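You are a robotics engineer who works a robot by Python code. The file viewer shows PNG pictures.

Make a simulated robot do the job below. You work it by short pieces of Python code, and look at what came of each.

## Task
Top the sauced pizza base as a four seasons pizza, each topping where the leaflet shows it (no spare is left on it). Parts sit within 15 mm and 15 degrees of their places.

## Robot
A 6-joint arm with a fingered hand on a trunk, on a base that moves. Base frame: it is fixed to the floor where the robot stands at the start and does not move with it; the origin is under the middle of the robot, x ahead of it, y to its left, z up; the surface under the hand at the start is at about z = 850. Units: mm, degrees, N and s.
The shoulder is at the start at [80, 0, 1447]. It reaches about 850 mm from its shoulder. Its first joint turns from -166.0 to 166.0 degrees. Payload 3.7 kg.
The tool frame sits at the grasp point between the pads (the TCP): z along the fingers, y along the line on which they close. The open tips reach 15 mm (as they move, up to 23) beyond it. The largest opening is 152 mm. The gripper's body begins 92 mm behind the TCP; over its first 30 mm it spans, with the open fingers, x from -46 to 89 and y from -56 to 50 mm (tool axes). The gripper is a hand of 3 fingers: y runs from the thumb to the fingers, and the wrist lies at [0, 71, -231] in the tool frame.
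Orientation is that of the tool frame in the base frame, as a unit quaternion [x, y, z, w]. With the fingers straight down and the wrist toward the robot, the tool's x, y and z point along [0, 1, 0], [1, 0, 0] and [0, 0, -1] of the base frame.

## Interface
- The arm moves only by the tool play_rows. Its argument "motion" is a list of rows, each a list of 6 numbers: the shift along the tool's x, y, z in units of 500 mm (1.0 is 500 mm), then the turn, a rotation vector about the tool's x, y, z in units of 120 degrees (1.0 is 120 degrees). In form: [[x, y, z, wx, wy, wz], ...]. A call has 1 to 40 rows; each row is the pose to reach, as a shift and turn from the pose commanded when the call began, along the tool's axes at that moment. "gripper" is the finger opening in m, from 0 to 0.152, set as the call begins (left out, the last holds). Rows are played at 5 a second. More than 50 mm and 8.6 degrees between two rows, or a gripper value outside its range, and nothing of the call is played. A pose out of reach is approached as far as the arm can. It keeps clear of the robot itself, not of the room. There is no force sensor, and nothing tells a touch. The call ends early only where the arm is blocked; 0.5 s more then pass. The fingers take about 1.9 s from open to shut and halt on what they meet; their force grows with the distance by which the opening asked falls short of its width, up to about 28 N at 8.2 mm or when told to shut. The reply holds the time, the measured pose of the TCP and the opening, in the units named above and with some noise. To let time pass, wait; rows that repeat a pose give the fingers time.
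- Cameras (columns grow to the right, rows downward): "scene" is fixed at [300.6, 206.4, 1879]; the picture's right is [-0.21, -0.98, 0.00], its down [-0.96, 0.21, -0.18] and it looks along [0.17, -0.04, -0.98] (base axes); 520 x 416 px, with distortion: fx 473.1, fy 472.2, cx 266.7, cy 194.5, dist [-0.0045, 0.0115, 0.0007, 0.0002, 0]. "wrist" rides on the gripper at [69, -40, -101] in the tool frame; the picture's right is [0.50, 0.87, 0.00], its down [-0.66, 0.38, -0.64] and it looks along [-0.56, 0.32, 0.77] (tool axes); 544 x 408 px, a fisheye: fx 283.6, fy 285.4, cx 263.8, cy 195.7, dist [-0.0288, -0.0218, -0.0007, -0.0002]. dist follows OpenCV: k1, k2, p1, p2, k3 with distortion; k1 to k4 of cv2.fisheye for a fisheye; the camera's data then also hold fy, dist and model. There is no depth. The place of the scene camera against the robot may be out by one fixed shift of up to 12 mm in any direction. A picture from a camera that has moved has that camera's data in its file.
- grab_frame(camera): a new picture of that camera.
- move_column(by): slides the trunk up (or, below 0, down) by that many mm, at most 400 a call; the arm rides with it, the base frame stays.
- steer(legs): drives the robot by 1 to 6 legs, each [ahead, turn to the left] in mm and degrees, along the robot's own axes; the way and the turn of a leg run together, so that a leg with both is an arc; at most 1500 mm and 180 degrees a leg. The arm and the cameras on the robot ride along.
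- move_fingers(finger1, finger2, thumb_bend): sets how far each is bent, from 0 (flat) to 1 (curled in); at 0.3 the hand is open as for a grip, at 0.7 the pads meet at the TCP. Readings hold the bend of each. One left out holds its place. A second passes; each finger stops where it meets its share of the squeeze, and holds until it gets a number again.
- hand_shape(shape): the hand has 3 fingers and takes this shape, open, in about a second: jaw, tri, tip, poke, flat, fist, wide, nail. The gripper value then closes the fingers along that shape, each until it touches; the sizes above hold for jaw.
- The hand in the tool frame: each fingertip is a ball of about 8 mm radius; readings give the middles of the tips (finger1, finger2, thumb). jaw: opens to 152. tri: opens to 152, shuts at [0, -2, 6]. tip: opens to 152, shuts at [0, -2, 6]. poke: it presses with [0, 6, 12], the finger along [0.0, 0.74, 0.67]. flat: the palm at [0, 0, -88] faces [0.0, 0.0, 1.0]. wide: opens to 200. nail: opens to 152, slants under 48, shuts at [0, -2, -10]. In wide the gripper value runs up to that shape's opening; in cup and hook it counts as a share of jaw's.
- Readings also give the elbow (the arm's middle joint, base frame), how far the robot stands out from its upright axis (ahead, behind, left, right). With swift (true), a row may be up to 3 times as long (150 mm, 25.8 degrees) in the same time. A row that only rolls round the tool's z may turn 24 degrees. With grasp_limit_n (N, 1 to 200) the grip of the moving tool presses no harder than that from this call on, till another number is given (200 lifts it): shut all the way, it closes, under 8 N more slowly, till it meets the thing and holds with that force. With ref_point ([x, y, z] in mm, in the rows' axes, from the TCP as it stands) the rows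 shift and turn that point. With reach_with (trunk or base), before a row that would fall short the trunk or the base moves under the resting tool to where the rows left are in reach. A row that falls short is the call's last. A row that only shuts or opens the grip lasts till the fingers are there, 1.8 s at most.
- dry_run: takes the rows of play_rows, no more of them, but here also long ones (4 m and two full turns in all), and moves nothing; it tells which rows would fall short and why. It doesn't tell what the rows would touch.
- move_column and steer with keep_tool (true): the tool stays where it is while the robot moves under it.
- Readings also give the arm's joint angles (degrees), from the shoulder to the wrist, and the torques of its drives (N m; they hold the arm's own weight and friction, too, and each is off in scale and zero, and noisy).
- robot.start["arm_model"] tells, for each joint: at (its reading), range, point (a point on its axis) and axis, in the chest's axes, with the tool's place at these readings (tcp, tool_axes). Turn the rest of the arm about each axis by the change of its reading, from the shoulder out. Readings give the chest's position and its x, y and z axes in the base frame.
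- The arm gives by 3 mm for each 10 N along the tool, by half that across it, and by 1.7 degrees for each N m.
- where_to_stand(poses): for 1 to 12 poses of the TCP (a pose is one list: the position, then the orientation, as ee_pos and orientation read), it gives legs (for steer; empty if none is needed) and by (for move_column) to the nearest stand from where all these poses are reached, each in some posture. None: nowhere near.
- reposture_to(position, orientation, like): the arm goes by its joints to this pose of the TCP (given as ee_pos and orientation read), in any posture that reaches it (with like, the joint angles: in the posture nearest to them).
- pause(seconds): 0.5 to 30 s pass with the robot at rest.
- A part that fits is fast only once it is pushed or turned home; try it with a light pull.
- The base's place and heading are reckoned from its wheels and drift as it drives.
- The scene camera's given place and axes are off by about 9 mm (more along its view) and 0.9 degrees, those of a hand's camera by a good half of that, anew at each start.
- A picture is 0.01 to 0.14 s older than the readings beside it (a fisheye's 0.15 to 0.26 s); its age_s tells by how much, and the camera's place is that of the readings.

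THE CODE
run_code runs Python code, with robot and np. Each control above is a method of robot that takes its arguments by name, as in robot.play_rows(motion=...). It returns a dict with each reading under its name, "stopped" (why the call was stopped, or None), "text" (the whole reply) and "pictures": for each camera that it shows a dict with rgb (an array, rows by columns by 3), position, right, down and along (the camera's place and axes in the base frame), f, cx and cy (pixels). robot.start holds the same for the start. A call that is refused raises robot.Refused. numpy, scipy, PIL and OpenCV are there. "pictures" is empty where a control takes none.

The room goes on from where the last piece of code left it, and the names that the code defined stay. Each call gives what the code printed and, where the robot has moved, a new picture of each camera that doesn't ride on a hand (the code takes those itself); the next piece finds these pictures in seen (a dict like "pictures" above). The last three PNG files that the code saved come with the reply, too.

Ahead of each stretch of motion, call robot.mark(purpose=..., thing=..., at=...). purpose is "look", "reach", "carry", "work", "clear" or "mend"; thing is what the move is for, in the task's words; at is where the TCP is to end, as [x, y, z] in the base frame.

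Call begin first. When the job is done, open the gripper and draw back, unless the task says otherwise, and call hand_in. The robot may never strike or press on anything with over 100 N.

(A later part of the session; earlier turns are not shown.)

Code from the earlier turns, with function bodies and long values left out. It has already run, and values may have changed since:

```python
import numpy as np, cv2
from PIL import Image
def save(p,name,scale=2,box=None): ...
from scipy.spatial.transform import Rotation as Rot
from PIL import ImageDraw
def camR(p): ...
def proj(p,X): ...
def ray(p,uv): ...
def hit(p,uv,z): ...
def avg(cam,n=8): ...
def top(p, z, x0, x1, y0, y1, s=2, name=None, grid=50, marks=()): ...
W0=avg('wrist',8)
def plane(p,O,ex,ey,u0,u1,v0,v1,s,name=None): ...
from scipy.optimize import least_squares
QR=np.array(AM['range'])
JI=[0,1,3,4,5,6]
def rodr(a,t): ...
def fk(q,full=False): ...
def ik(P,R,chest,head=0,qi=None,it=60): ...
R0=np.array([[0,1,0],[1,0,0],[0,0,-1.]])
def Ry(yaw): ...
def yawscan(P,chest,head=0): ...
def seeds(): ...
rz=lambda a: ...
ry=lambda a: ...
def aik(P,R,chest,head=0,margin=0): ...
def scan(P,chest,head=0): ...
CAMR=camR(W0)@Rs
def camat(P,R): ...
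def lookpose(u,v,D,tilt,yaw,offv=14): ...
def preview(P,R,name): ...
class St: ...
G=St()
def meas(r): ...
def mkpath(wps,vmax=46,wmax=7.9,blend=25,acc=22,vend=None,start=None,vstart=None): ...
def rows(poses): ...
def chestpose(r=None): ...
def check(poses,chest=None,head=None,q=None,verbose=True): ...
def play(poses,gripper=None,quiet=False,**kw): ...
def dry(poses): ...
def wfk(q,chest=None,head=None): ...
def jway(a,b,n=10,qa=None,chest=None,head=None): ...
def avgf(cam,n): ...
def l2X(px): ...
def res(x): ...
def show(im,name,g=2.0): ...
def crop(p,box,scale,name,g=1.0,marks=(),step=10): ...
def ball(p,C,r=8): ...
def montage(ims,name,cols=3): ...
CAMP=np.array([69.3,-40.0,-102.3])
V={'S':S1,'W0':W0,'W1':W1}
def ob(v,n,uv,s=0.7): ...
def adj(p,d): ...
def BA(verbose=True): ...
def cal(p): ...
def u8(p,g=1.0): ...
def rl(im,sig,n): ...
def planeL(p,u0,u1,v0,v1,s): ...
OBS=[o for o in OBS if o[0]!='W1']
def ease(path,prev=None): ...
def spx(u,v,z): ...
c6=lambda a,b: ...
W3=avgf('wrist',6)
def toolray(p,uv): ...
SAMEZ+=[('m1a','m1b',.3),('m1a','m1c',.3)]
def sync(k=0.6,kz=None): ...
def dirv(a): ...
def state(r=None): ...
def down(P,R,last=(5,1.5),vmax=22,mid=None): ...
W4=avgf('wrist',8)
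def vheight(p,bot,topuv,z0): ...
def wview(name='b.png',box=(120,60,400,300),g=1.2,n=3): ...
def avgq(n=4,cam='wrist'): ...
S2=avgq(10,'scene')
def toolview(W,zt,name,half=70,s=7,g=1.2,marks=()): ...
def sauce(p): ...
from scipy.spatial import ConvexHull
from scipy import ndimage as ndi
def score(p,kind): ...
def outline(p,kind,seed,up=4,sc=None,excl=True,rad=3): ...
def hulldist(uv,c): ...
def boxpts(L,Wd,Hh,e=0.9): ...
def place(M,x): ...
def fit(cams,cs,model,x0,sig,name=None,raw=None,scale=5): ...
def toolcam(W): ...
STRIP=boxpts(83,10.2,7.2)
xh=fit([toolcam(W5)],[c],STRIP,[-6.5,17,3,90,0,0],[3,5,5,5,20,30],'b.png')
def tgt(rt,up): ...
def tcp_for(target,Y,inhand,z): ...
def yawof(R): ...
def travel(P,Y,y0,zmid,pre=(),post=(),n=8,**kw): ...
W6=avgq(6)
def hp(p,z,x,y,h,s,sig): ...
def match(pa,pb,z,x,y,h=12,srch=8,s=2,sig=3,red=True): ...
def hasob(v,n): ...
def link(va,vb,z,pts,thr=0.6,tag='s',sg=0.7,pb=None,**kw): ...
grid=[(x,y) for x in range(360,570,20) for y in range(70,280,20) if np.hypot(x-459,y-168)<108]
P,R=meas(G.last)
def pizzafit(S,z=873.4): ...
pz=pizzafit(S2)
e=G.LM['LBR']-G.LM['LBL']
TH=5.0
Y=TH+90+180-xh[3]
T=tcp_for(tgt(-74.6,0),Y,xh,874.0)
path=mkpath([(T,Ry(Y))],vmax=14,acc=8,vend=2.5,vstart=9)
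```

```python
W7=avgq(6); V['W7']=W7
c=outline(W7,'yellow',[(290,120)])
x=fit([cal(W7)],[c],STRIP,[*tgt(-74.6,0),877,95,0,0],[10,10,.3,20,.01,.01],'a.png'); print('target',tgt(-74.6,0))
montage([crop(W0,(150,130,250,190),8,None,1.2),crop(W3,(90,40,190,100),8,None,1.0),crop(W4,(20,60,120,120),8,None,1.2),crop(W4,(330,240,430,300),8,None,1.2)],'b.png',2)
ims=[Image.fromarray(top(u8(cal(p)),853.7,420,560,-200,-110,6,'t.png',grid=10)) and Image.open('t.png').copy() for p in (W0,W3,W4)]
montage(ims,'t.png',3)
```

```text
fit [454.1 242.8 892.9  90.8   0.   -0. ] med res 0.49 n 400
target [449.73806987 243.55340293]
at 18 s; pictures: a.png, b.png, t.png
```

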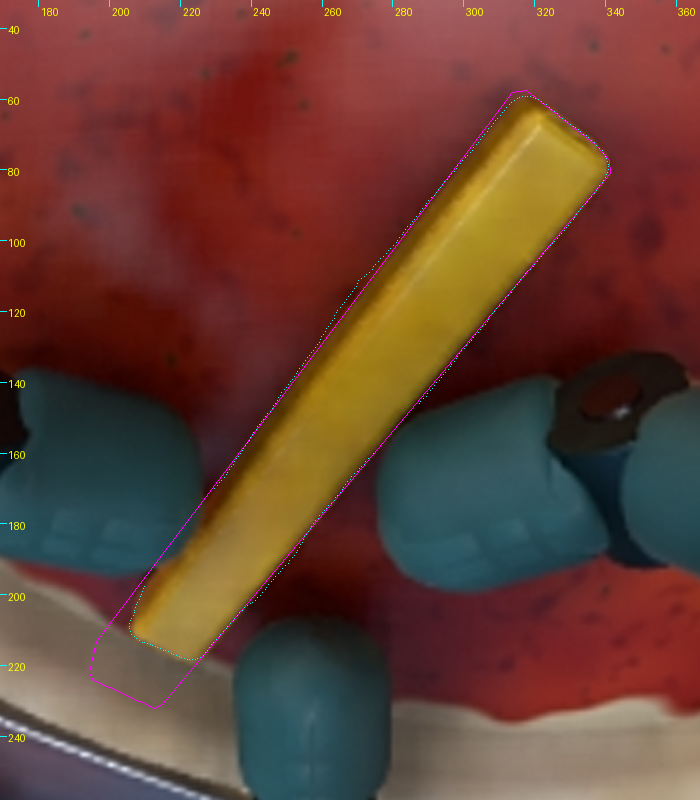

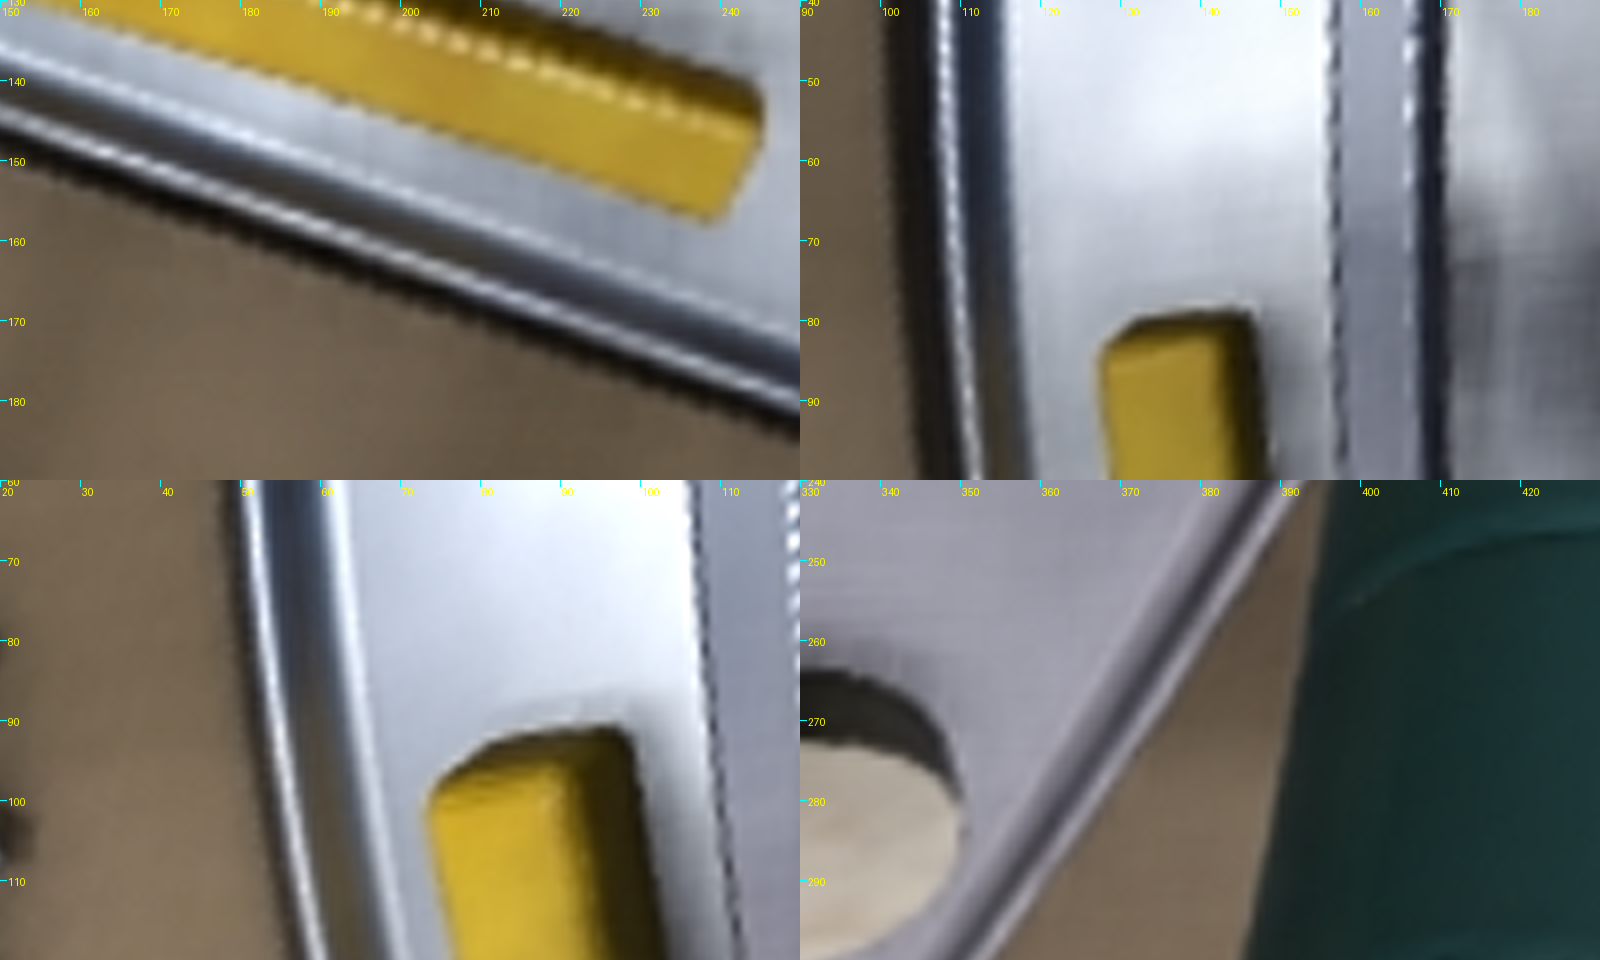

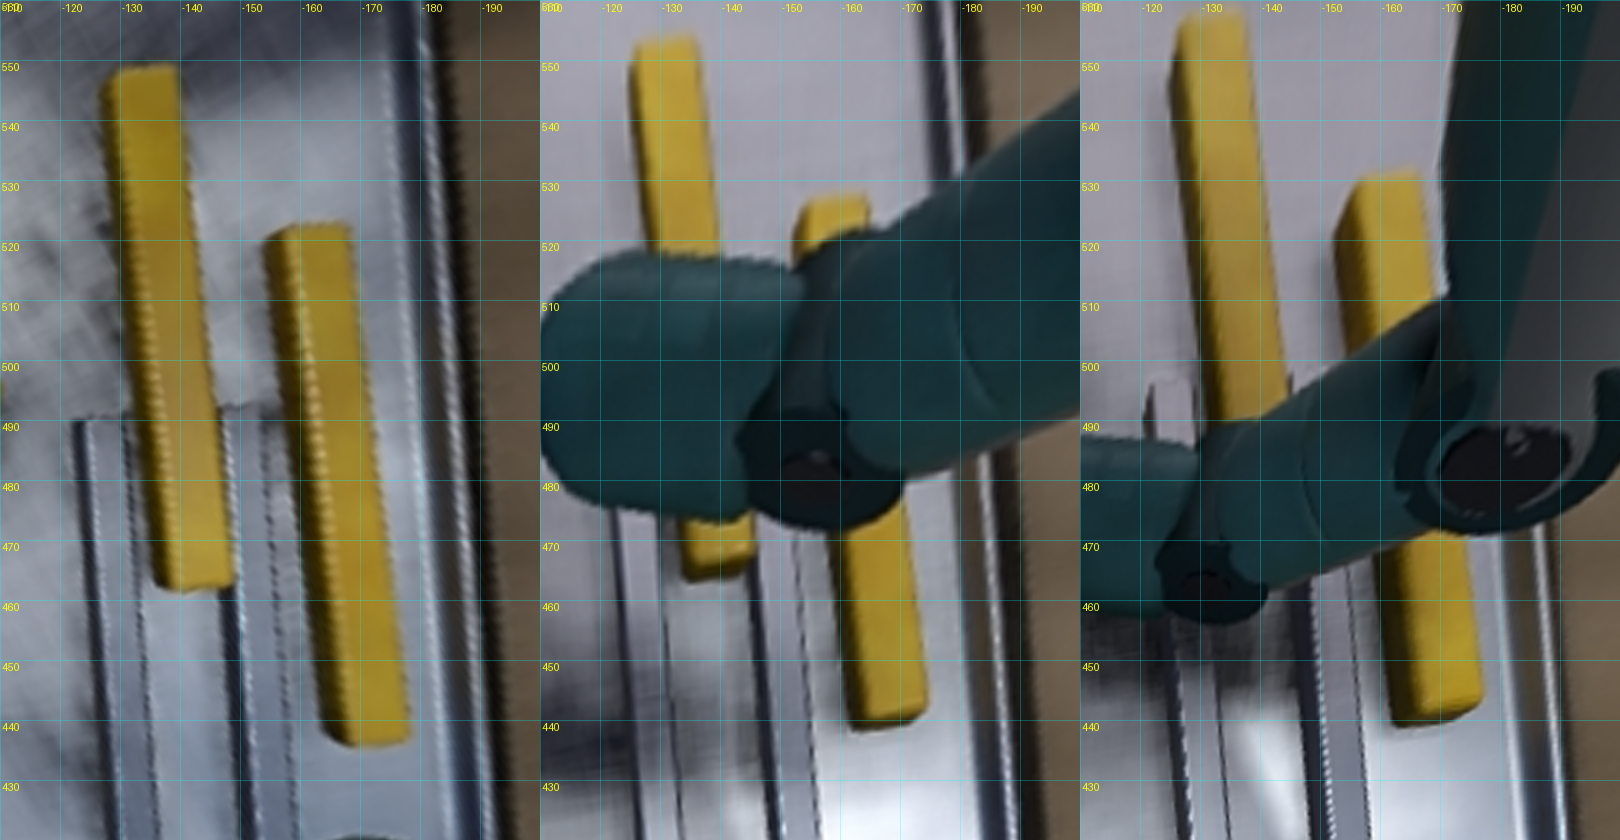

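```python
def fit(cams,cs,model,x0,sig,name=None,off=0.6,quiet=False):
    x0=np.array(x0,float); sig=np.array(sig,float)
    mk=(lambda x: place(model(*x[6:]),x)) if callable(model) else (lambda x: place(model,x))
    n=sum(len(c) for c in cs); wgt=np.sqrt(30./n)
    def d(x):
        X=mk(x); return np.concatenate([hulldist(proj(p,X),c) for p,c in zip(cams,cs)])-off
    def f(x,k):
        r=d(x); r=np.sign(r)*np.sqrt(2*k*k*(np.sqrt(1+(r/k)**2)-1))
        return np.r_[wgt*r,(x-x0)/sig]
    x=x0
    for k in (3,0.7): x=least_squares(f,x,args=(k,),x_scale=np.minimum(sig,1)).x
    if not quiet: print('fit',x.round(1),'med res',np.median(np.abs(d(x))).round(2),'n',n)
    if name:
        p=cams[-1]; uv=proj(p,mk(x)); h=uv[ConvexHull(uv).vertices]; lo=np.floor(uv.min(0)-25); hi=np.ceil(uv.max(0)+25)
        sc=min(10,600/max(hi-lo))
        I=crop(p,(*lo,*hi),sc,None,1.2,[np.r_[h,h[:1]]],step=20); D=ImageDraw.Draw(I)
        for a in cs[-1]: D.point(tuple((a-lo)*sc),fill=(0,255,255))
        I.save(name)
    return x
x=fit([cal(W7)],[c],STRIP,[*tgt(-74.6,0),877,95,0,0],[10,10,.3,20,.01,.01],'a.png')
for nm,s0,ang in (('P3',(505.5,-135),5.3),('P4',(480.7,-163),6.2)):
    for p in (W0,W3,W4):
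        sd=np.array([[*(np.array(s0)+k*dirv(ang)[:2]),860] for k in (-37,-20,0,20,37)])
        fit([cal(p)],[outline(p,'yellow',proj(cal(p),sd))],STRIP,[*s0,857.3,ang,0,0],[10,10,.3,20,.01,.01])
sync(0.5,0.0)
path=mkpath([(G.P+[0,0,48],G.R)],vmax=24,acc=10,vstart=7,vend=8); print([p.round(1) for p,_ in path])
robot.mark(purpose='clear',thing='pepper strip',at=[float(v) for v in path[-1][0].round()])
r=play(path)
robot.mark(purpose='reach',thing='pepper strip',at=[528,-128,873])
r=robot.hand_shape(shape='tip'); G.last=r; state()
W8=avgq(6); V['W8']=W8
c=outline(W8,'yellow',proj(cal(W8),np.array([*x[:2],880.])))
x=fit([cal(W8)],[c],STRIP,[*tgt(-74.6,0),877,95,0,0],[10,10,.3,20,.01,.01],'a.png')
crop(W8,(0,0,544,408),3,'b.png',1.3,step=20);
```

```text
fit [448.7 244.1 877.4  91.1  -0.   -0. ] med res 1.98 n 400
fit [ 504.4 -135.6  857.3    6.6   -0.    -0. ] med res 0.35 n 358
fit [ 505.1 -134.6  857.2    6.3    0.    -0. ] med res 0.73 n 141
fit [ 504.9 -135.6  857.2    7.1    0.    -0. ] med res 0.78 n 214
fit [ 479.3 -163.8  857.2    7.2   -0.     0. ] med res 0.49 n 335
fit [ 480.5 -162.8  857.2    6.4    0.    -0. ] med res 0.61 n 173
fit [ 481.  -163.3  857.2    7.2    0.    -0. ] med res 0.61 n 256
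[array([441.2, 259.4, 878.9]), array([441.2, 259.4, 890.7]), array([441.2, 259.4, 906. ]), array([441.2, 259.4, 916.4]), array([441.2, 259.4, 922. ])]
t 19.2 pos [441.8 260.8 924.2] err [0.6 1.4 2.2] [0.19 0.01 0.16] gap 25.7 stopped None
tips [[70.6, 41.3, 5.8], [-70.3, 41.1, 6.6], [-0.3, -81.9, 5.8]] bend [0.31, 0.31, 0.33] tq [-0.18, 12.07, 2.83, 6.13, -0.27, 0.12, 0.04] gap 141.6
fit [448.9 245.2 877.1  91.   -0.   -0. ] med res 0.73 n 349
at 20 s; pictures: scene, a.png, b.png
```

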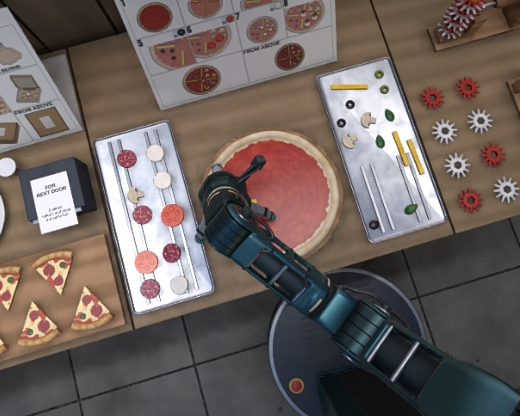

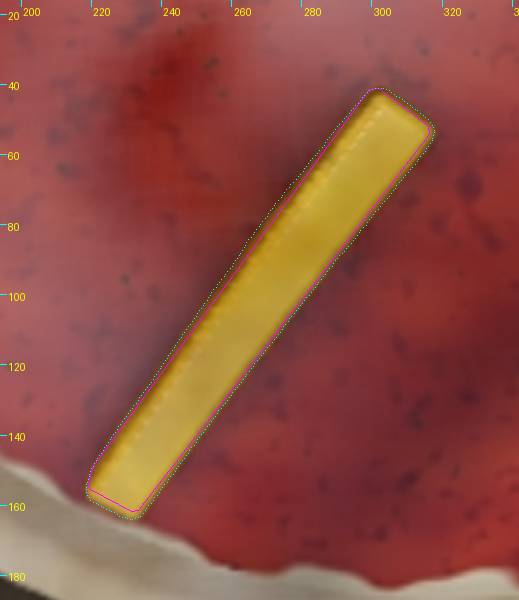

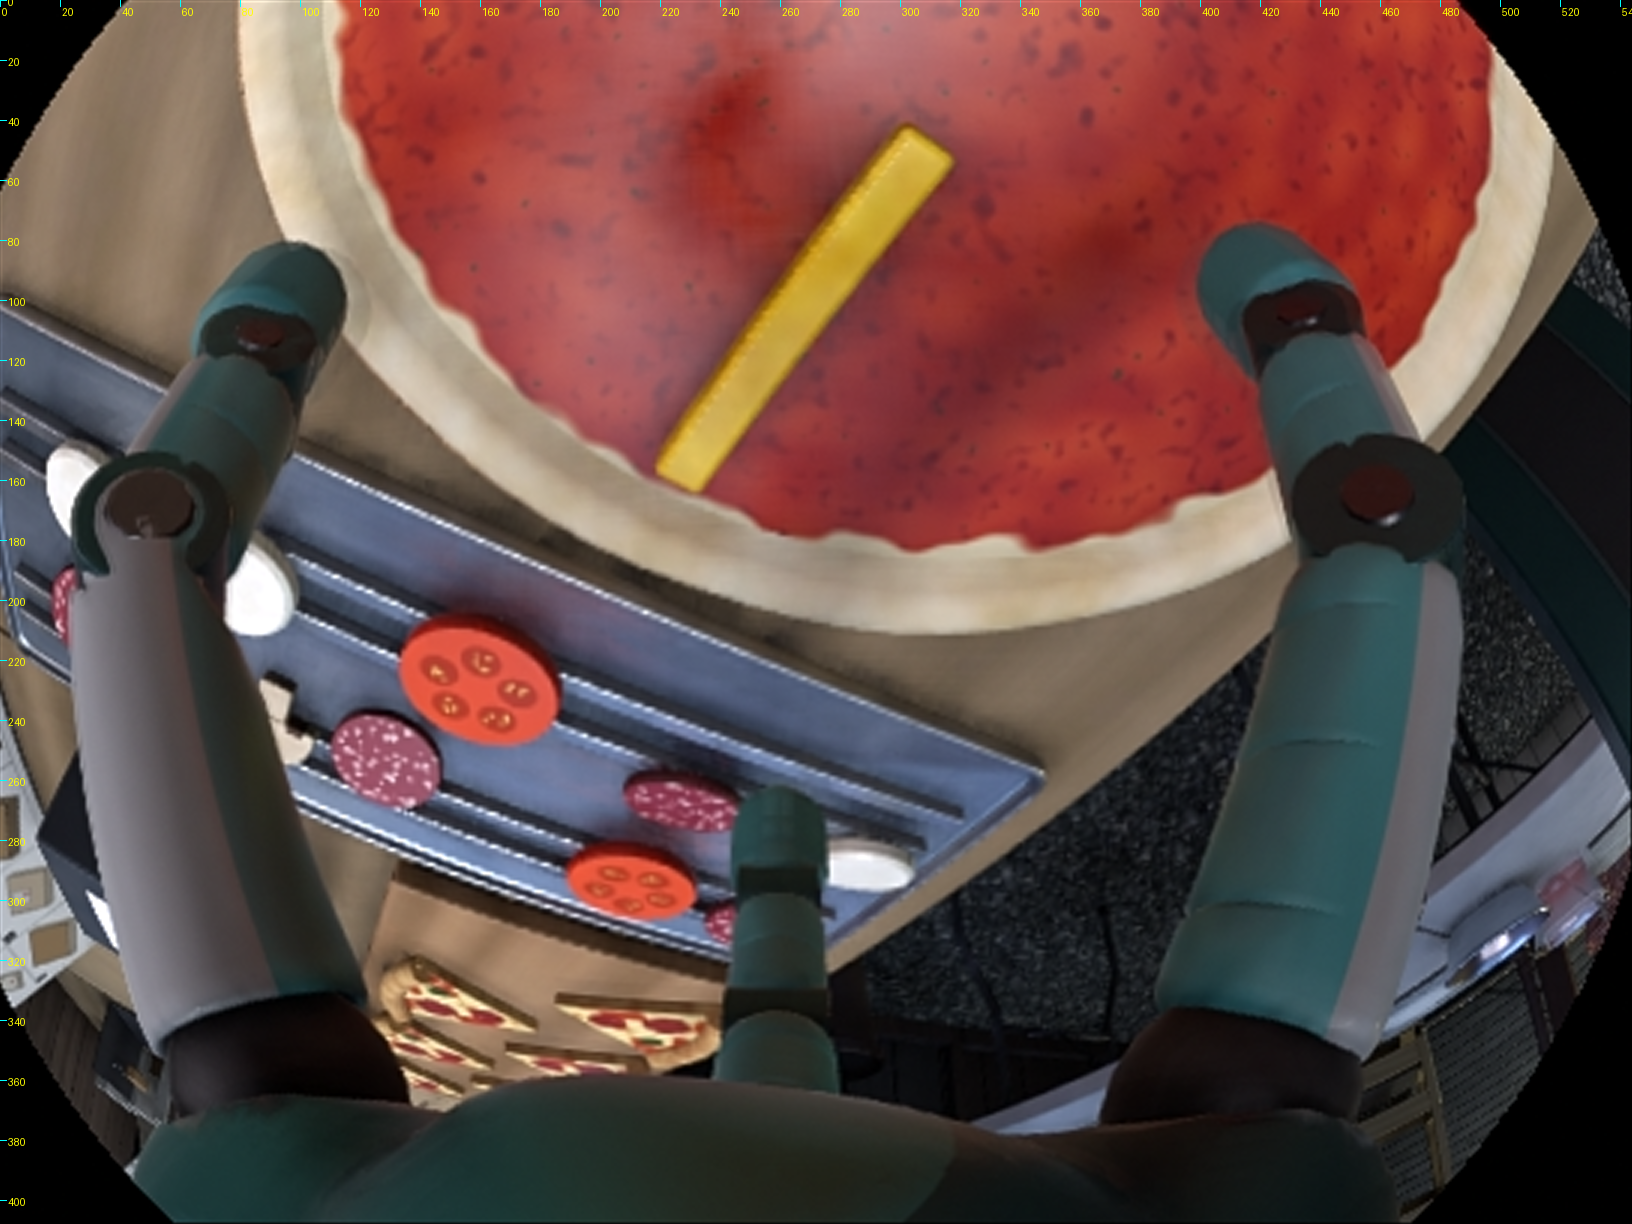

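```python
def hfit(W,model,x0,kind,seeds,sig=[10,10,.3,20,.01,.01],name='a.png',**kw):
    p=cal(W); return fit([p],[outline(W,kind,proj(p,np.array(seeds,float)))],model,x0,sig,name,**kw)
def stripseeds(x,z=860): return [[*(np.array(x[:2])+k*dirv(x[3])[:2]),z] for k in (-37,-20,0,20,37)]
sync(0.6)
xs=[504.8,-135.3,857.3,6.3,0,0]; Y=96.3
T=np.array([*xs[:2],0])+23*dirv(6.3)+6.3*dirv(Y); T[2]=905
path=ease(travel(T,Y,185.4,922,blend=16)); check(path)
robot.mark(purpose='reach',thing='pepper strip',at=[float(T[0].round()),float(T[1].round()),872])
r=play(path,gripper=26); state()
W9=avgq(6); V['W9']=W9
x3=hfit(W9,STRIP,xs,'yellow',stripseeds(xs)); x4=hfit(W9,STRIP,[480.4,-163.3,857.3,7,0,0],'yellow',stripseeds([480.4,-163.3,0,7]),name=None)
P,R=meas(r); tp=np.array(r['fingertips'])
crop(W9,(80,0,440,300),4,'b.png',1.2,[ball(cal(W9),P+R@t) for t in tp],step=20)
top(u8(cal(W9)),860,430,600,-200,-60,6,'t.png',grid=10,marks=[P+R@t for t in tp]);
```

```text
n 15 q end [   7.   26.    0.   67.  -39.  -84. -102.] min [ -40.   11.    0.   67.  -39.  -84. -142.] max [   7.   26.    0.   94.  -24.  -71. -102.]
t 23.7 pos [ 527.  -128.   904.2] err [ 0.  -1.5 -0.8] [ 0.01 -0.11 -0.23] gap 25.5 stopped None
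tips [[18.1, 10.0, 5.9], [-18.1, 10.3, 6.4], [-0.5, -20.7, 6.1]] bend [0.63, 0.63, 0.64] tq [0.15, 14.47, 3.06, 5.57, -0.56, -0.17, -0.04] gap 25.5
fit [ 504.8 -135.3  857.3    6.1   -0.     0. ] med res 0.34 n 333
fit [ 480.3 -164.   857.3    8.9   -0.    -0. ] med res 0.46 n 316
at 24 s; pictures: scene, a.png, b.png, t.png
```

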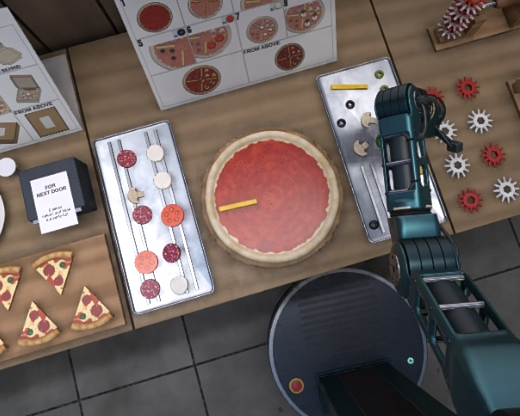

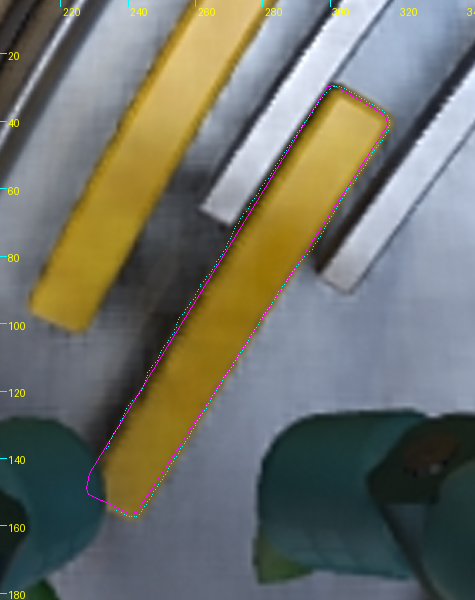

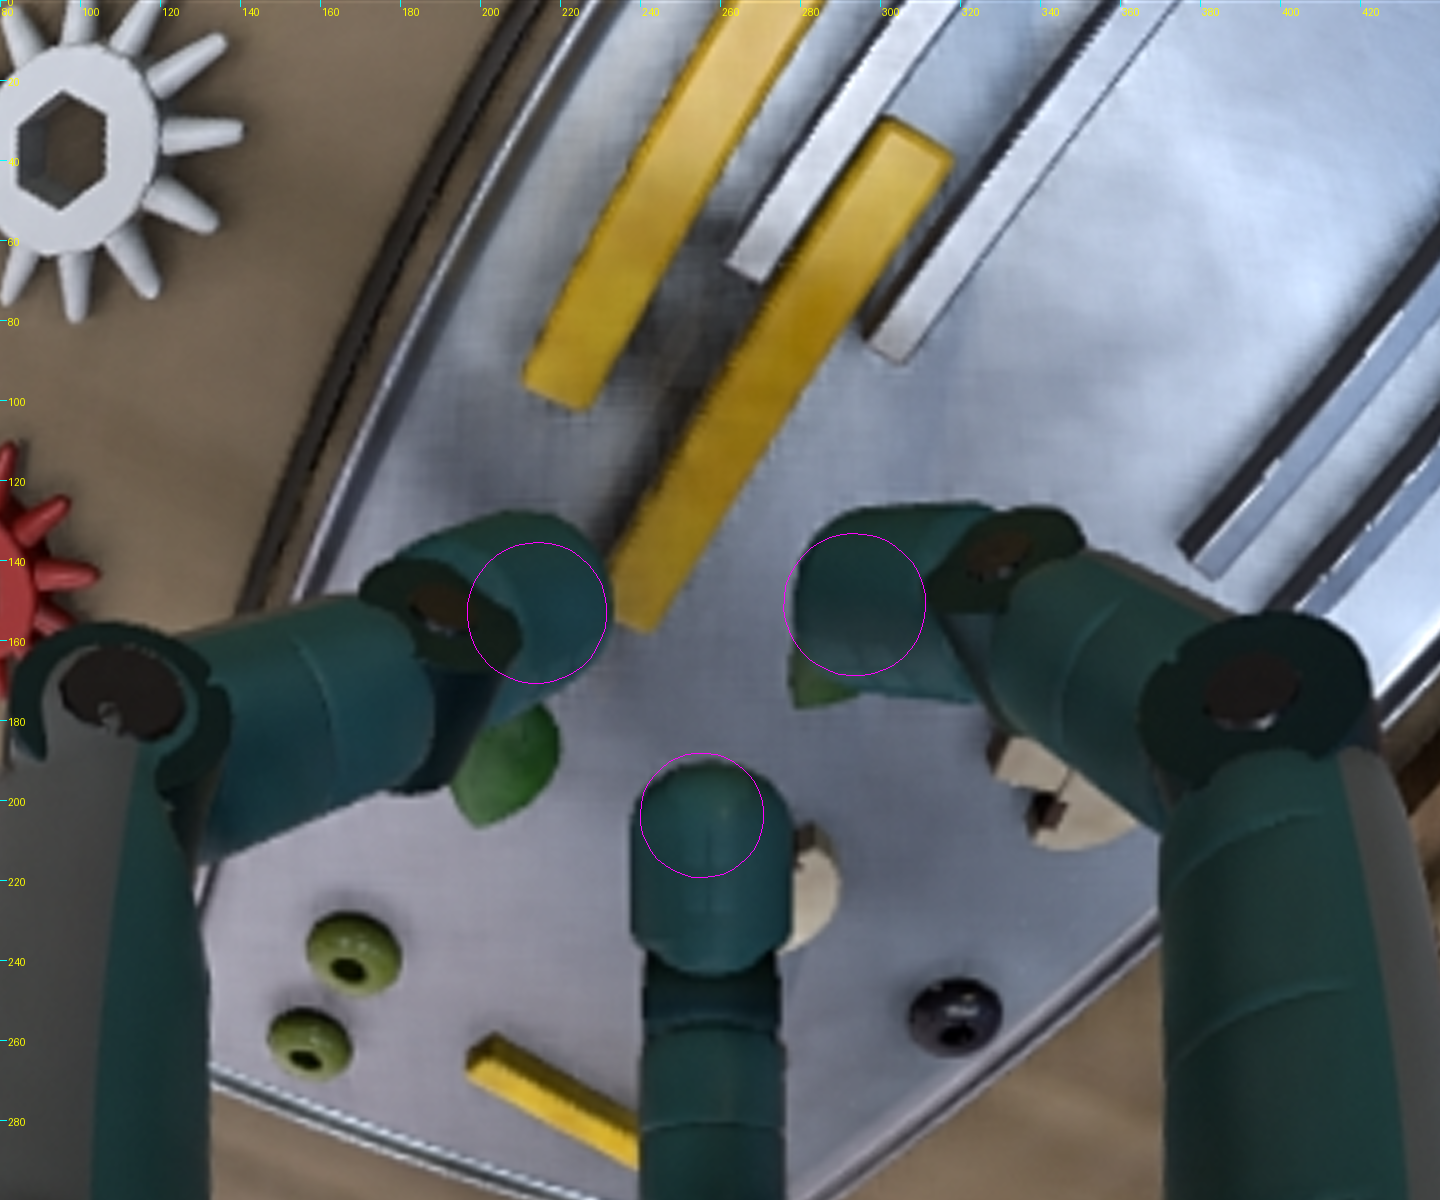

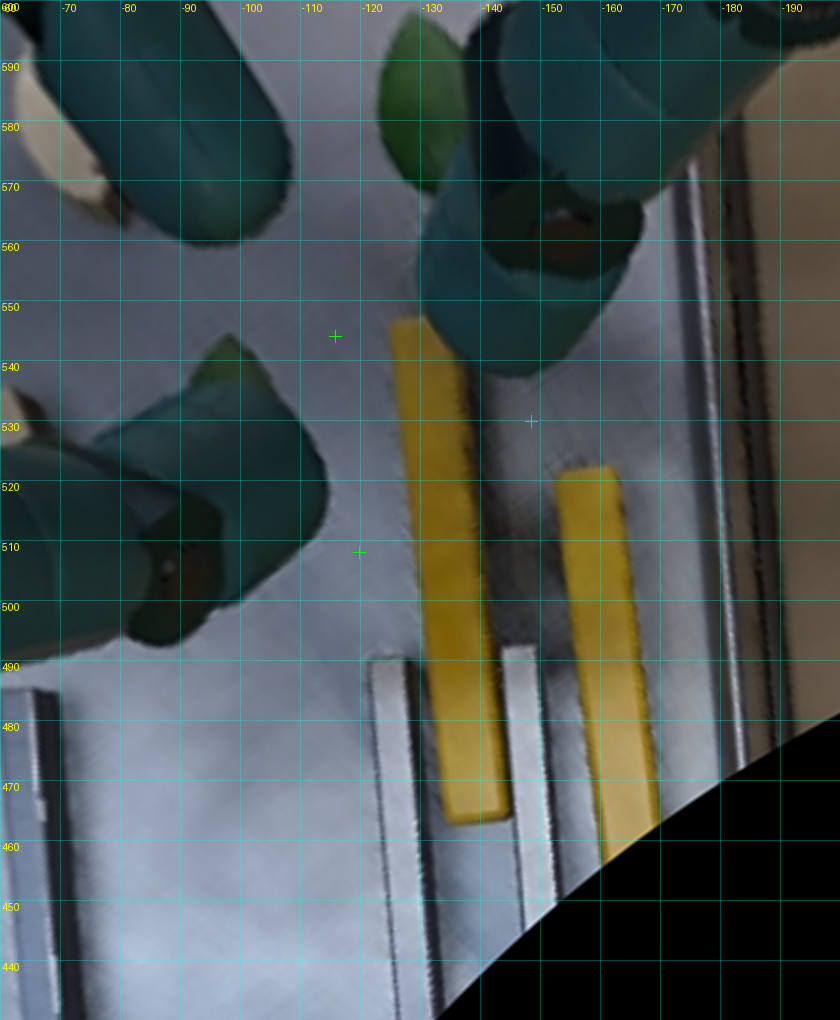

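```python
ZF=853.7
def tipsw(r=None):
    r=r or G.last; P,R=meas(r); return np.array([P+R@t for t in np.array(r['fingertips'])])
def grab(T,R,what,force=5,tol=2.8,lift=None):
    robot.mark(purpose='reach',thing=what,at=[float(v) for v in np.round(T)])
    path=down(T,R); assert check(path,verbose=False)
    r=play(path); state(); print('tips world',tipsw().round(1).tolist())
    if r['stopped'] or meas(r)[0][2]-T[2]>tol: print('HIGH - not shutting'); return False
    r=play([(G.P,G.R)],gripper=0,grasp_limit_n=force); state(); print('tips world',tipsw().round(1).tolist())
    return True
sync(0.6)
T=np.array([*x3[:2],0])+23.5*dirv(6.2)+6.2*dirv(96.2); T[2]=867.5
ok=grab(T,Ry(96.2),'pepper strip')
W=wview(box=(120,20,400,260))
```

```text
t 24.8 pos [ 526.8 -126.8  869.5] err [-0.7 -0.2  2. ] [-0.11 -0.12 -0.13] gap 25.5 stopped None
tips [[18.1, 10.0, 5.9], [-18.1, 10.3, 6.4], [-0.5, -20.7, 6.1]] bend [0.63, 0.63, 0.63] tq [-0.85, 13.96, 3.06, 5.31, -0.22, -0.2, 0.06] gap 25.5
tips world [[507.8, -118.8, 863.5], [543.7, -114.7, 863.1], [529.5, -147.3, 863.4]]
t 25.6 pos [ 527.3 -126.7  869.9] err [-0.2 -0.1  2.4] [-0.1  -0.23 -0.13] gap 15.2 stopped None
tips [[13.9, 7.7, 5.3], [-13.9, 7.6, 6.5], [0.5, -16.8, 5.6]] bend [0.66, 0.66, 0.65] tq [-0.6, 12.1, 2.62, 5.15, -0.16, -0.43, 0.07] gap 15.2
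tips world [[512.7, -120.5, 864.5], [540.3, -117.7, 863.4], [528.6, -143.5, 864.3]]
at 26 s; pictures: scene, b.png
```

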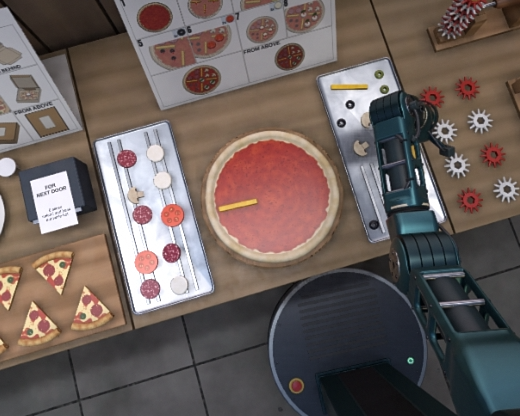

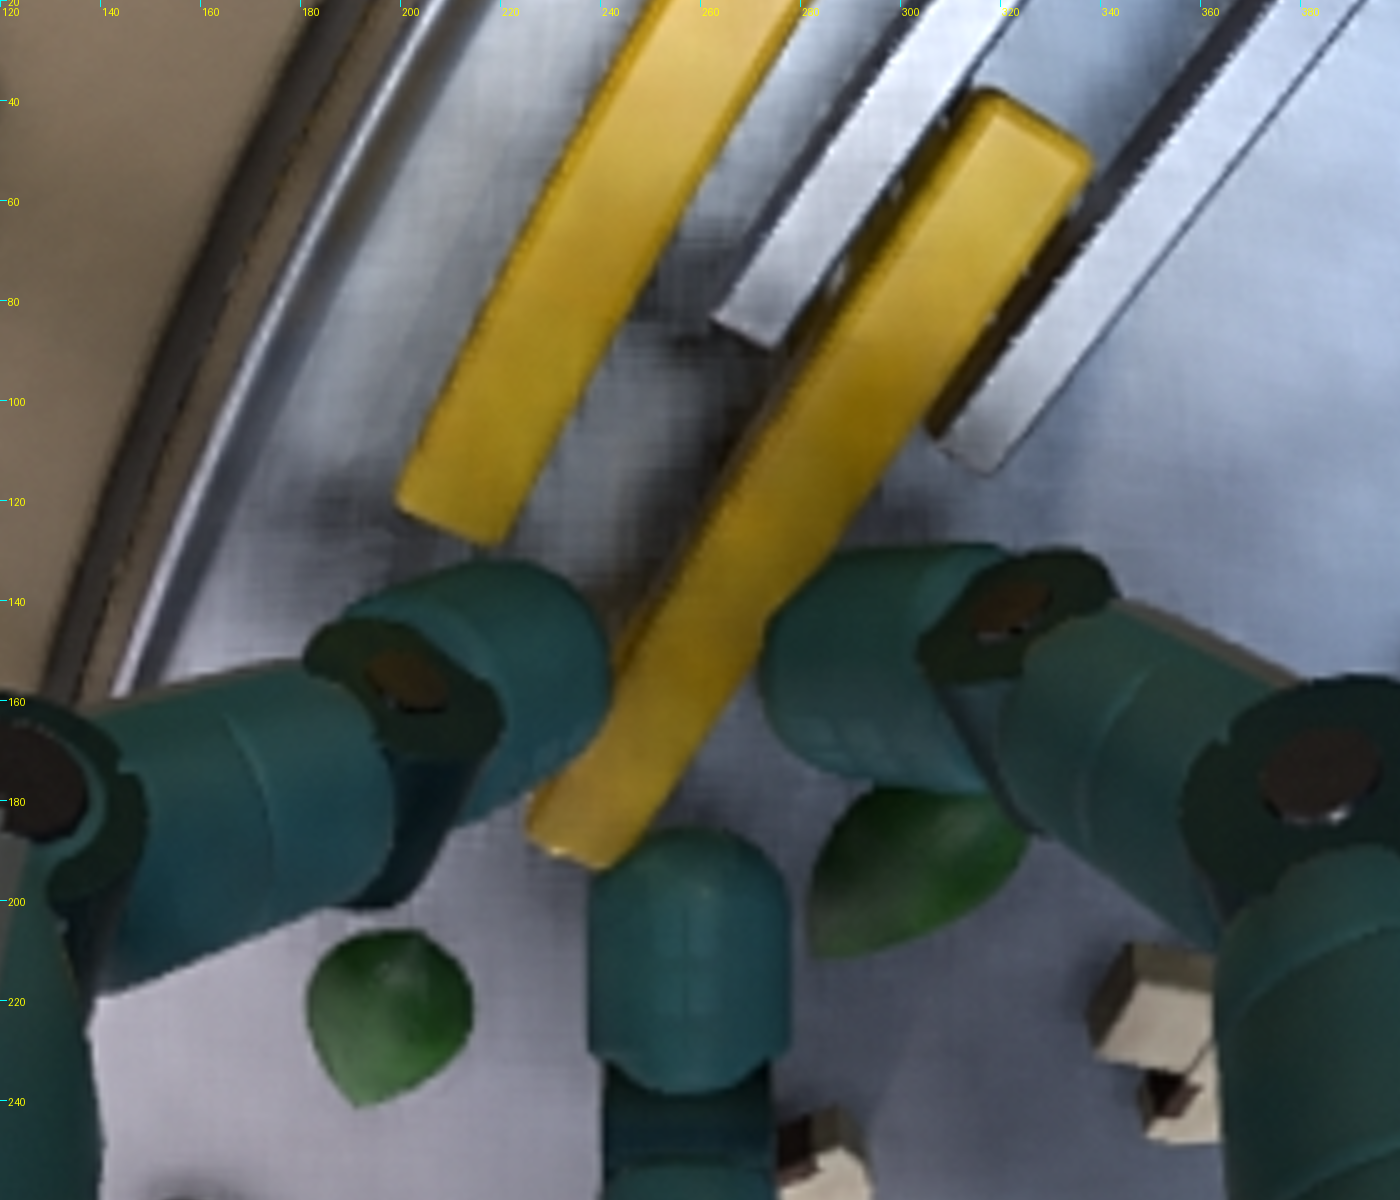

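```python
def carry(P,Y,y0,zmid,what,final,lift=26,**kw):
    p0=G.P.copy(); P=np.array(P,float)
    first=[(p0+[0,0,h],G.R.copy()) for h in (7,15)]
    keep=(G.P,G.R); G.P=first[-1][0]
    rest=travel(P,Y,y0,zmid,pre=[(p0+[0,0,lift+8],G.R.copy())],blend=14,vstart=12,acc=16,**kw); G.P,G.R=keep
    path=ease(first+rest)
    if not check(path): dry(path); raise Exception('path')
    robot.mark(purpose='carry',thing=what,at=[float(v) for v in np.round(final)])
    return play(path)
xh=fit([toolcam(W)],[outline(W,'yellow',[(300,90),(240,185)])],STRIP,[-4.6,23,-12,90,0,0],[3,5,1,5,.01,.01],'a.png')
Y=TH+90-xh[3]+90; T=tcp_for(tgt(0,-74.6),Y,xh,889.6); print(Y,T)
r=carry(T+[0,0,18],Y,96.2,922,'pepper strip',T); state()
W=avgq(6)
xh=fit([toolcam(W)],[outline(W,'yellow',[(300,90),(240,185)])],STRIP,[-4.6,23,-12,90,0,0],[3,5,2,5,10,10],'a.png')
crop(W,(0,0,544,408),2,'b.png',1.3,step=20);
```

```text
fit [ -4.   24.2 -11.2  90.1  -0.    0. ] med res 0.67 n 359
94.88688703485299 [405.70379835 168.7583218  889.6       ]
row 10 no ik [416. 144. 914.]
row 11 no ik [409. 161. 910.]
row 12 no ik [406. 168. 908.]
row 13 no ik [406. 169. 908.]
n 14 q end [ -29.   16.    0.   86.  -40. -114.  -79.] min [ -29.   15.    0.   59.  -41. -114. -102.] max [  7.  27.   0.  87. -39. -78. -79.]
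would fall short: row 11, 12, 13, 14 (row 11: joint 5 at its end (1 is at the shoulder); short by 17.0 mm and 0.0 degrees; no clear posture reaches the last pose from here; it does with the tool turned by [15.0, 1.0, 0.0] degrees about the base axes; with reach_with the robot looks for a place from which the rows are in reach)
fingertips at the last pose, as now bent (base frame): [[391.0, 176.0, 902.0], [417.0, 177.0, 901.0], [407.0, 151.0, 902.0]]
Traceback (most recent call last):
  File "code41", line 13, in <module>
    r=carry(T+[0,0,18],Y,96.2,922,'pepper strip',T); state()
  File "code41", line 8, in carry
    if not check(path): dry(path); raise Exception('path')
                                   ^^^^^^^^^^^^^^^^^^^^^^^
Exception: path
at 26 s; pictures: scene, a.png
```

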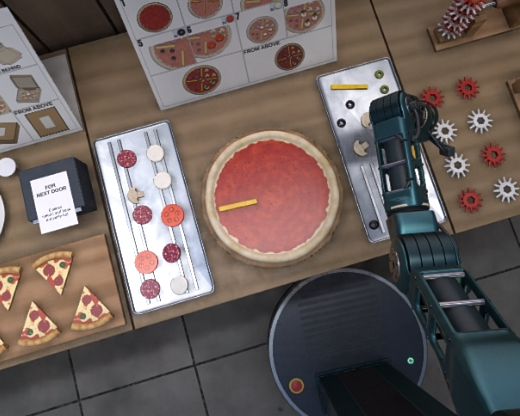

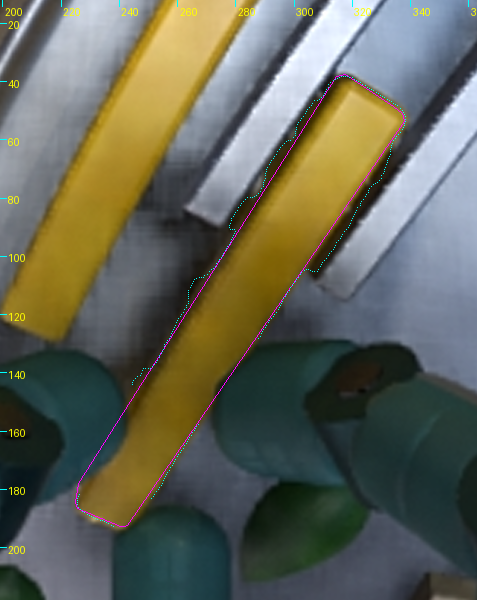

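```python
def feas(P,Y,cz,base=None,head=None):
    c,h=chestpose(); c=c.copy(); c[2]=cz
    if base is not None: c[:2]=base; h=head
    o=aik(P,Ry(Y),c,h,-30)
    if not o: return '   far  '
    q=min(o,key=lambda q:q[5]); m=np.minimum(q-QR[:,0],QR[:,1]-q)[JI]
    return '%4.0f(J%d)'%(m.min(),JI[m.argmin()]+1)
czs=(1480,1447,1420,1390,1360,1330)
for nm,t,Ys in (('near',tgt(0,-74.6),(95,-85)),('far',tgt(0,74.6),(95,-85)),('right',tgt(74.6,0),(185,5))):
    for Yy in Ys:
        for off in (24,-24) if Yy==-85 else (24,):
            for z in (890,915):
                T=tcp_for(t,Yy,[-4,off],z); print(nm,Yy,off,z,[feas(T,Yy,cz) for cz in czs])
for z in (869,905):
    print('P1',[(Yy,[feas([671,-57,z],Yy,cz) for cz in czs]) for Yy in (168,166,108.5,-131.5)])
    print('P4',[feas([505,-165,z],-83,cz) for cz in czs])
```

```text
near 95 24 890 ['   7(J6)', '   1(J6)', '  -4(J6)', '  -8(J6)', ' -13(J6)', ' -17(J6)']
near 95 24 915 ['   3(J6)', '  -3(J6)', '  -8(J6)', ' -12(J6)', ' -16(J6)', ' -20(J6)']
near -85 24 890 ['  30(J6)', '  24(J6)', '  20(J6)', '  15(J6)', '  10(J6)', '   5(J6)']
near -85 24 915 ['  25(J6)', '  20(J6)', '  15(J6)', '  10(J6)', '   5(J6)', '   0(J6)']
near -85 -24 890 ['  30(J6)', '  24(J6)', '  20(J6)', '  15(J6)', '  10(J6)', '   6(J6)']
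near -85 -24 915 ['  26(J6)', '  20(J6)', '  16(J6)', '  11(J6)', '   6(J6)', '   2(J6)']
far 95 24 890 ['   far  ', '   far  ', '   far  ', '  16(J6)', '   9(J6)', '   4(J6)']
far 95 24 915 ['   far  ', '   far  ', '  17(J6)', '  10(J6)', '   4(J6)', '  -0(J6)']
far -85 24 890 ['  37(J6)', '  30(J6)', '  26(J6)', '  21(J6)', '  16(J6)', '  12(J6)']
far -85 24 915 ['  32(J6)', '  26(J6)', '  21(J6)', '  17(J6)', '  12(J6)', '   8(J6)']
far -85 -24 890 ['   far  ', '  38(J6)', '  32(J6)', '  26(J6)', '  21(J6)', '  16(J6)']
far -85 -24 915 ['  34(J4)', '  32(J6)', '  27(J6)', '  22(J6)', '  17(J6)', '  13(J6)']
right 185 24 890 ['  11(J7)', '   9(J7)', '   8(J7)', '   7(J7)', '   5(J7)', '   4(J7)']
right 185 24 915 ['   9(J7)', '   8(J7)', '   7(J7)', '   6(J7)', '   5(J7)', '   3(J7)']
right 5 24 890 ['  -1(J6)', ' -11(J6)', ' -17(J6)', ' -24(J6)', '   far  ', '   far  ']
right 5 24 915 ['  -9(J6)', ' -17(J6)', ' -23(J6)', ' -29(J6)', '   far  ', '   far  ']
P1 [(168, ['   far  ', '   far  ', '   far  ', '   3(J7)', '   2(J7)', '   1(J7)']), (166, ['   far  ', '   far  ', '   far  ', '   7(J7)', '   5(J7)', '   3(J7)']), (108.5, ['   far  ', '   far  ', '   far  ', '   far  ', '   far  ', '   far  ']), (-131.5, ['   far  ', '   far  ', '   far  ', '   far  ', '   far  ', '  27(J4)'])]
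P4 ['   far  ', '   far  ', '  11(J6)', '   4(J6)', '  -2(J6)', '  -7(J6)']
P1 [(168, ['   far  ', '   far  ', '   3(J7)', '   2(J7)', '   1(J7)', '  -0(J7)']), (166, ['   far  ', '   far  ', '   6(J7)', '   4(J7)', '   3(J7)', '   2(J7)']), (108.5, ['   far  ', '   far  ', '   far  ', '   far  ', '   far  ', '  27(J4)']), (-131.5, ['   far  ', '   far  ', '   far  ', '   far  ', '  30(J4)', '  40(J4)'])]
P4 ['  19(J6)', '   9(J6)', '   3(J6)', '  -3(J6)', '  -8(J6)', ' -12(J6)']
at 26 s; pictures: none, as the robot has not moved
```

```python
def column(by):
    r=robot.move_column(by=float(by)); c0=np.array(G.last['chest position']); G.last=r
    G.P=G.P+[0,0,r['chest position'][2]-c0[2]]; P,R=meas(r); print('column t',r['time'],'chest',r['chest position'],'err',(P-G.P).round(1),r['stopped']); return r
xh=np.array([-4.2,24.2,-11.2,90,0,0]); Y=95.0; T=tcp_for(tgt(0,74.6),Y,xh,889.6); print(T)
r=carry(T+[0,0,78],Y,96.2,950,'pepper strip',T); state()
r=column(-60)
W=avgq(6)
xh=fit([toolcam(W)],[outline(W,'yellow',[(300,90),(240,185)])],STRIP,[-4.6,23,-12,90,0,0],[3,5,2,5,10,10],'a.png',off=1.2)
crop(W,(0,0,544,408),2.5,'b.png',1.3,step=20);
```

```text
[554.29787033 182.03228357 889.6       ]
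n 14 q end [ -28.   46.    0.   43.  -37. -104.  -71.] min [ -28.   26.    0.   43.  -41. -106. -101.] max [  7.  46.   0.  72. -37. -78. -71.]
t 28.8 pos [553.1 182.  967. ] err [-1.2 -0.  -0.6] [-0.12  0.11  0.04] gap 14.6 stopped None
tips [[9.6, 4.7, 4.2], [-8.4, 4.9, 4.6], [0.5, -16.8, 5.6]] bend [0.7, 0.69, 0.65] tq [-0.23, 17.69, 2.95, 5.81, -0.31, -0.61, -0.02] gap 14.6
column t 30.1 chest [0.9, -0.2, 1388.0] err [-1.3  0.7 -0.6] None
fit [ -5.8  23.7 -12.6  90.3   3.8   4.4] med res 0.3 n 331
at 30 s; pictures: scene, a.png, b.png
```

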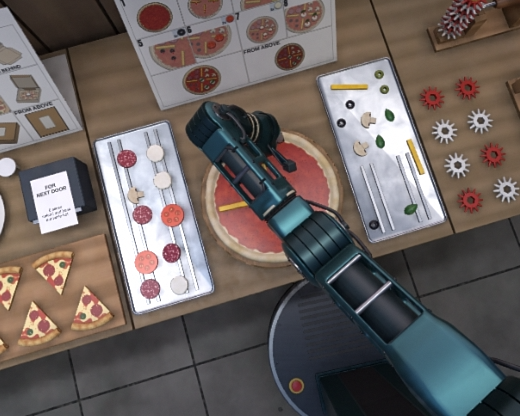

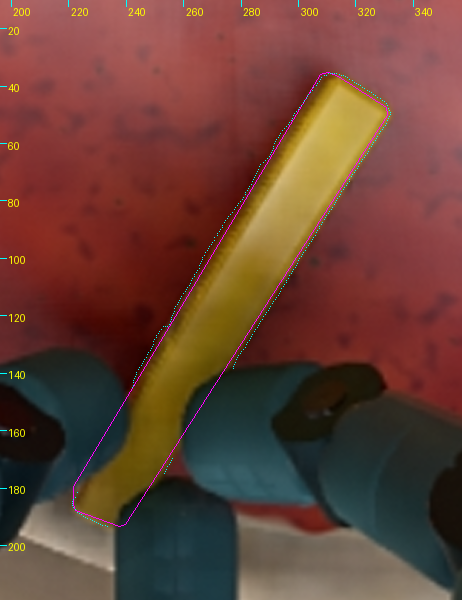

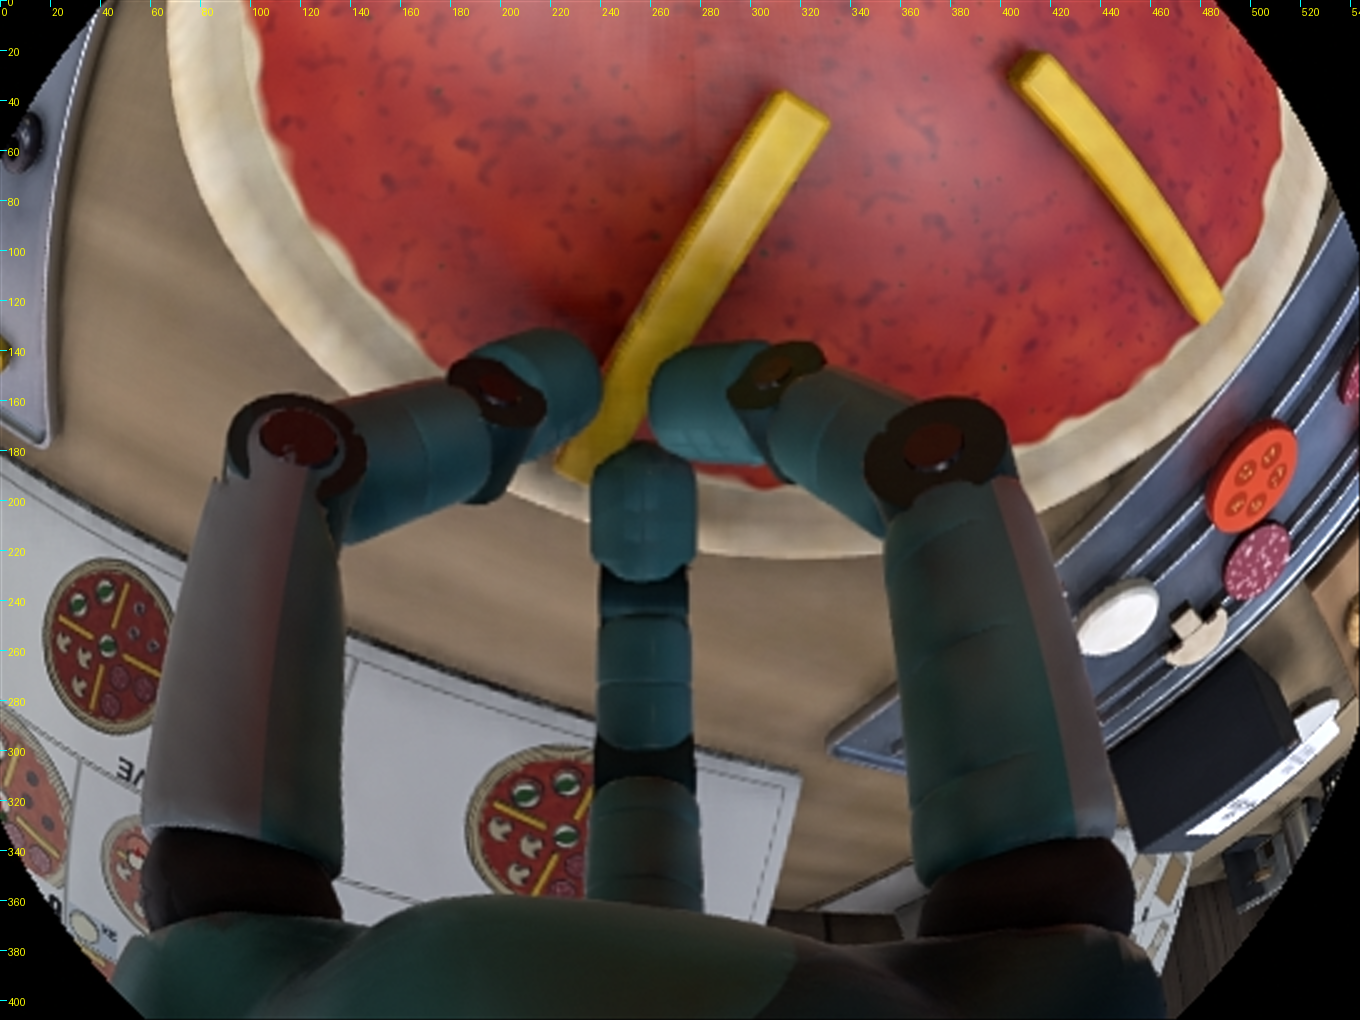

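```python
W10=W; V['W10']=W10
def setdown(T,Y,what,opening,tol=3.5):
    robot.mark(purpose='carry',thing=what,at=[float(v) for v in np.round(T)])
    path=mkpath([(T,Ry(Y))],vmax=12,acc=8,vend=2.5,vstart=8); assert check(path,verbose=False)
    r=play(path); state()
    if r['stopped'] or meas(r)[0][2]-T[2]>tol: print('HIGH - not opening'); return False
    robot.mark(purpose='clear',thing=what,at=[float(v) for v in np.round(T+[0,0,30])])
    r=play([(G.P,G.R)],gripper=opening); return True
def go(P,Y,y0,zmid,what,final,gripper=None,lift=22,purpose='reach',run=True,**kw):
    """rise clear, arc over to the hover P"""
    path=ease(travel(np.array(P,float),Y,y0,zmid,pre=[(G.P+[0,0,lift+6],G.R.copy())],blend=14,vstart=10,acc=16,**kw))
    if not check(path): dry(path); raise Exception('path')
    if not run: return path
    robot.mark(purpose=purpose,thing=what,at=[float(v) for v in np.round(final)])
    return play(path,gripper=gripper)
sync(0.7)
Y=TH+180-xh[3]; T=tcp_for(tgt(0,74.6),Y,xh,889.6); print(T,Y)
ok=setdown(T,Y,'pepper strip',26); state()
W=avgq(4); x=hfit(W,STRIP,[*tgt(0,74.6),877,5,0,0],'yellow',stripseeds([*tgt(0,74.6),0,5],880),off=1.5); print(tgt(0,74.6))
e0,e1=spx(*c6(183,279),860),spx(*c6(405,278),860); d=e0-e1; print((e0+e1)/2,np.degrees(np.arctan2(d[1],d[0])))
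```

```text
[553.66477408 183.49676546 889.6       ] 94.69336943410727
t 31.2 pos [553.2 182.9 890.1] err [-0.5 -0.6  0.5] [ 0.   -0.11 -0.11] gap 14.6 stopped None
tips [[9.6, 4.7, 4.2], [-8.6, 5.7, 4.5], [0.5, -16.8, 5.6]] bend [0.7, 0.7, 0.65] tq [-0.2, 16.81, 2.92, 5.05, -0.24, -0.44, 0.09] gap 14.6
t 32.7 pos [552.9 182.5 889.8] err [-0.8 -1.   0.2] [-0.11 -0.12 -0.11] gap 27.0 stopped None
tips [[13.4, 8.4, 3.9], [-12.5, 8.1, 4.0], [-0.8, -24.2, 5.6]] bend [0.66, 0.67, 0.62] tq [-0.5, 17.69, 3.0, 5.2, -0.32, -0.55, 0.01] gap 27.0
fit [529.  176.3 877.1   4.4  -0.   -0. ] med res 0.49 n 409
[530.55601276 175.73909686]
[668.99754572 -55.71135621 860.        ] 78.60942222475938
at 33 s; pictures: scene, a.png
```

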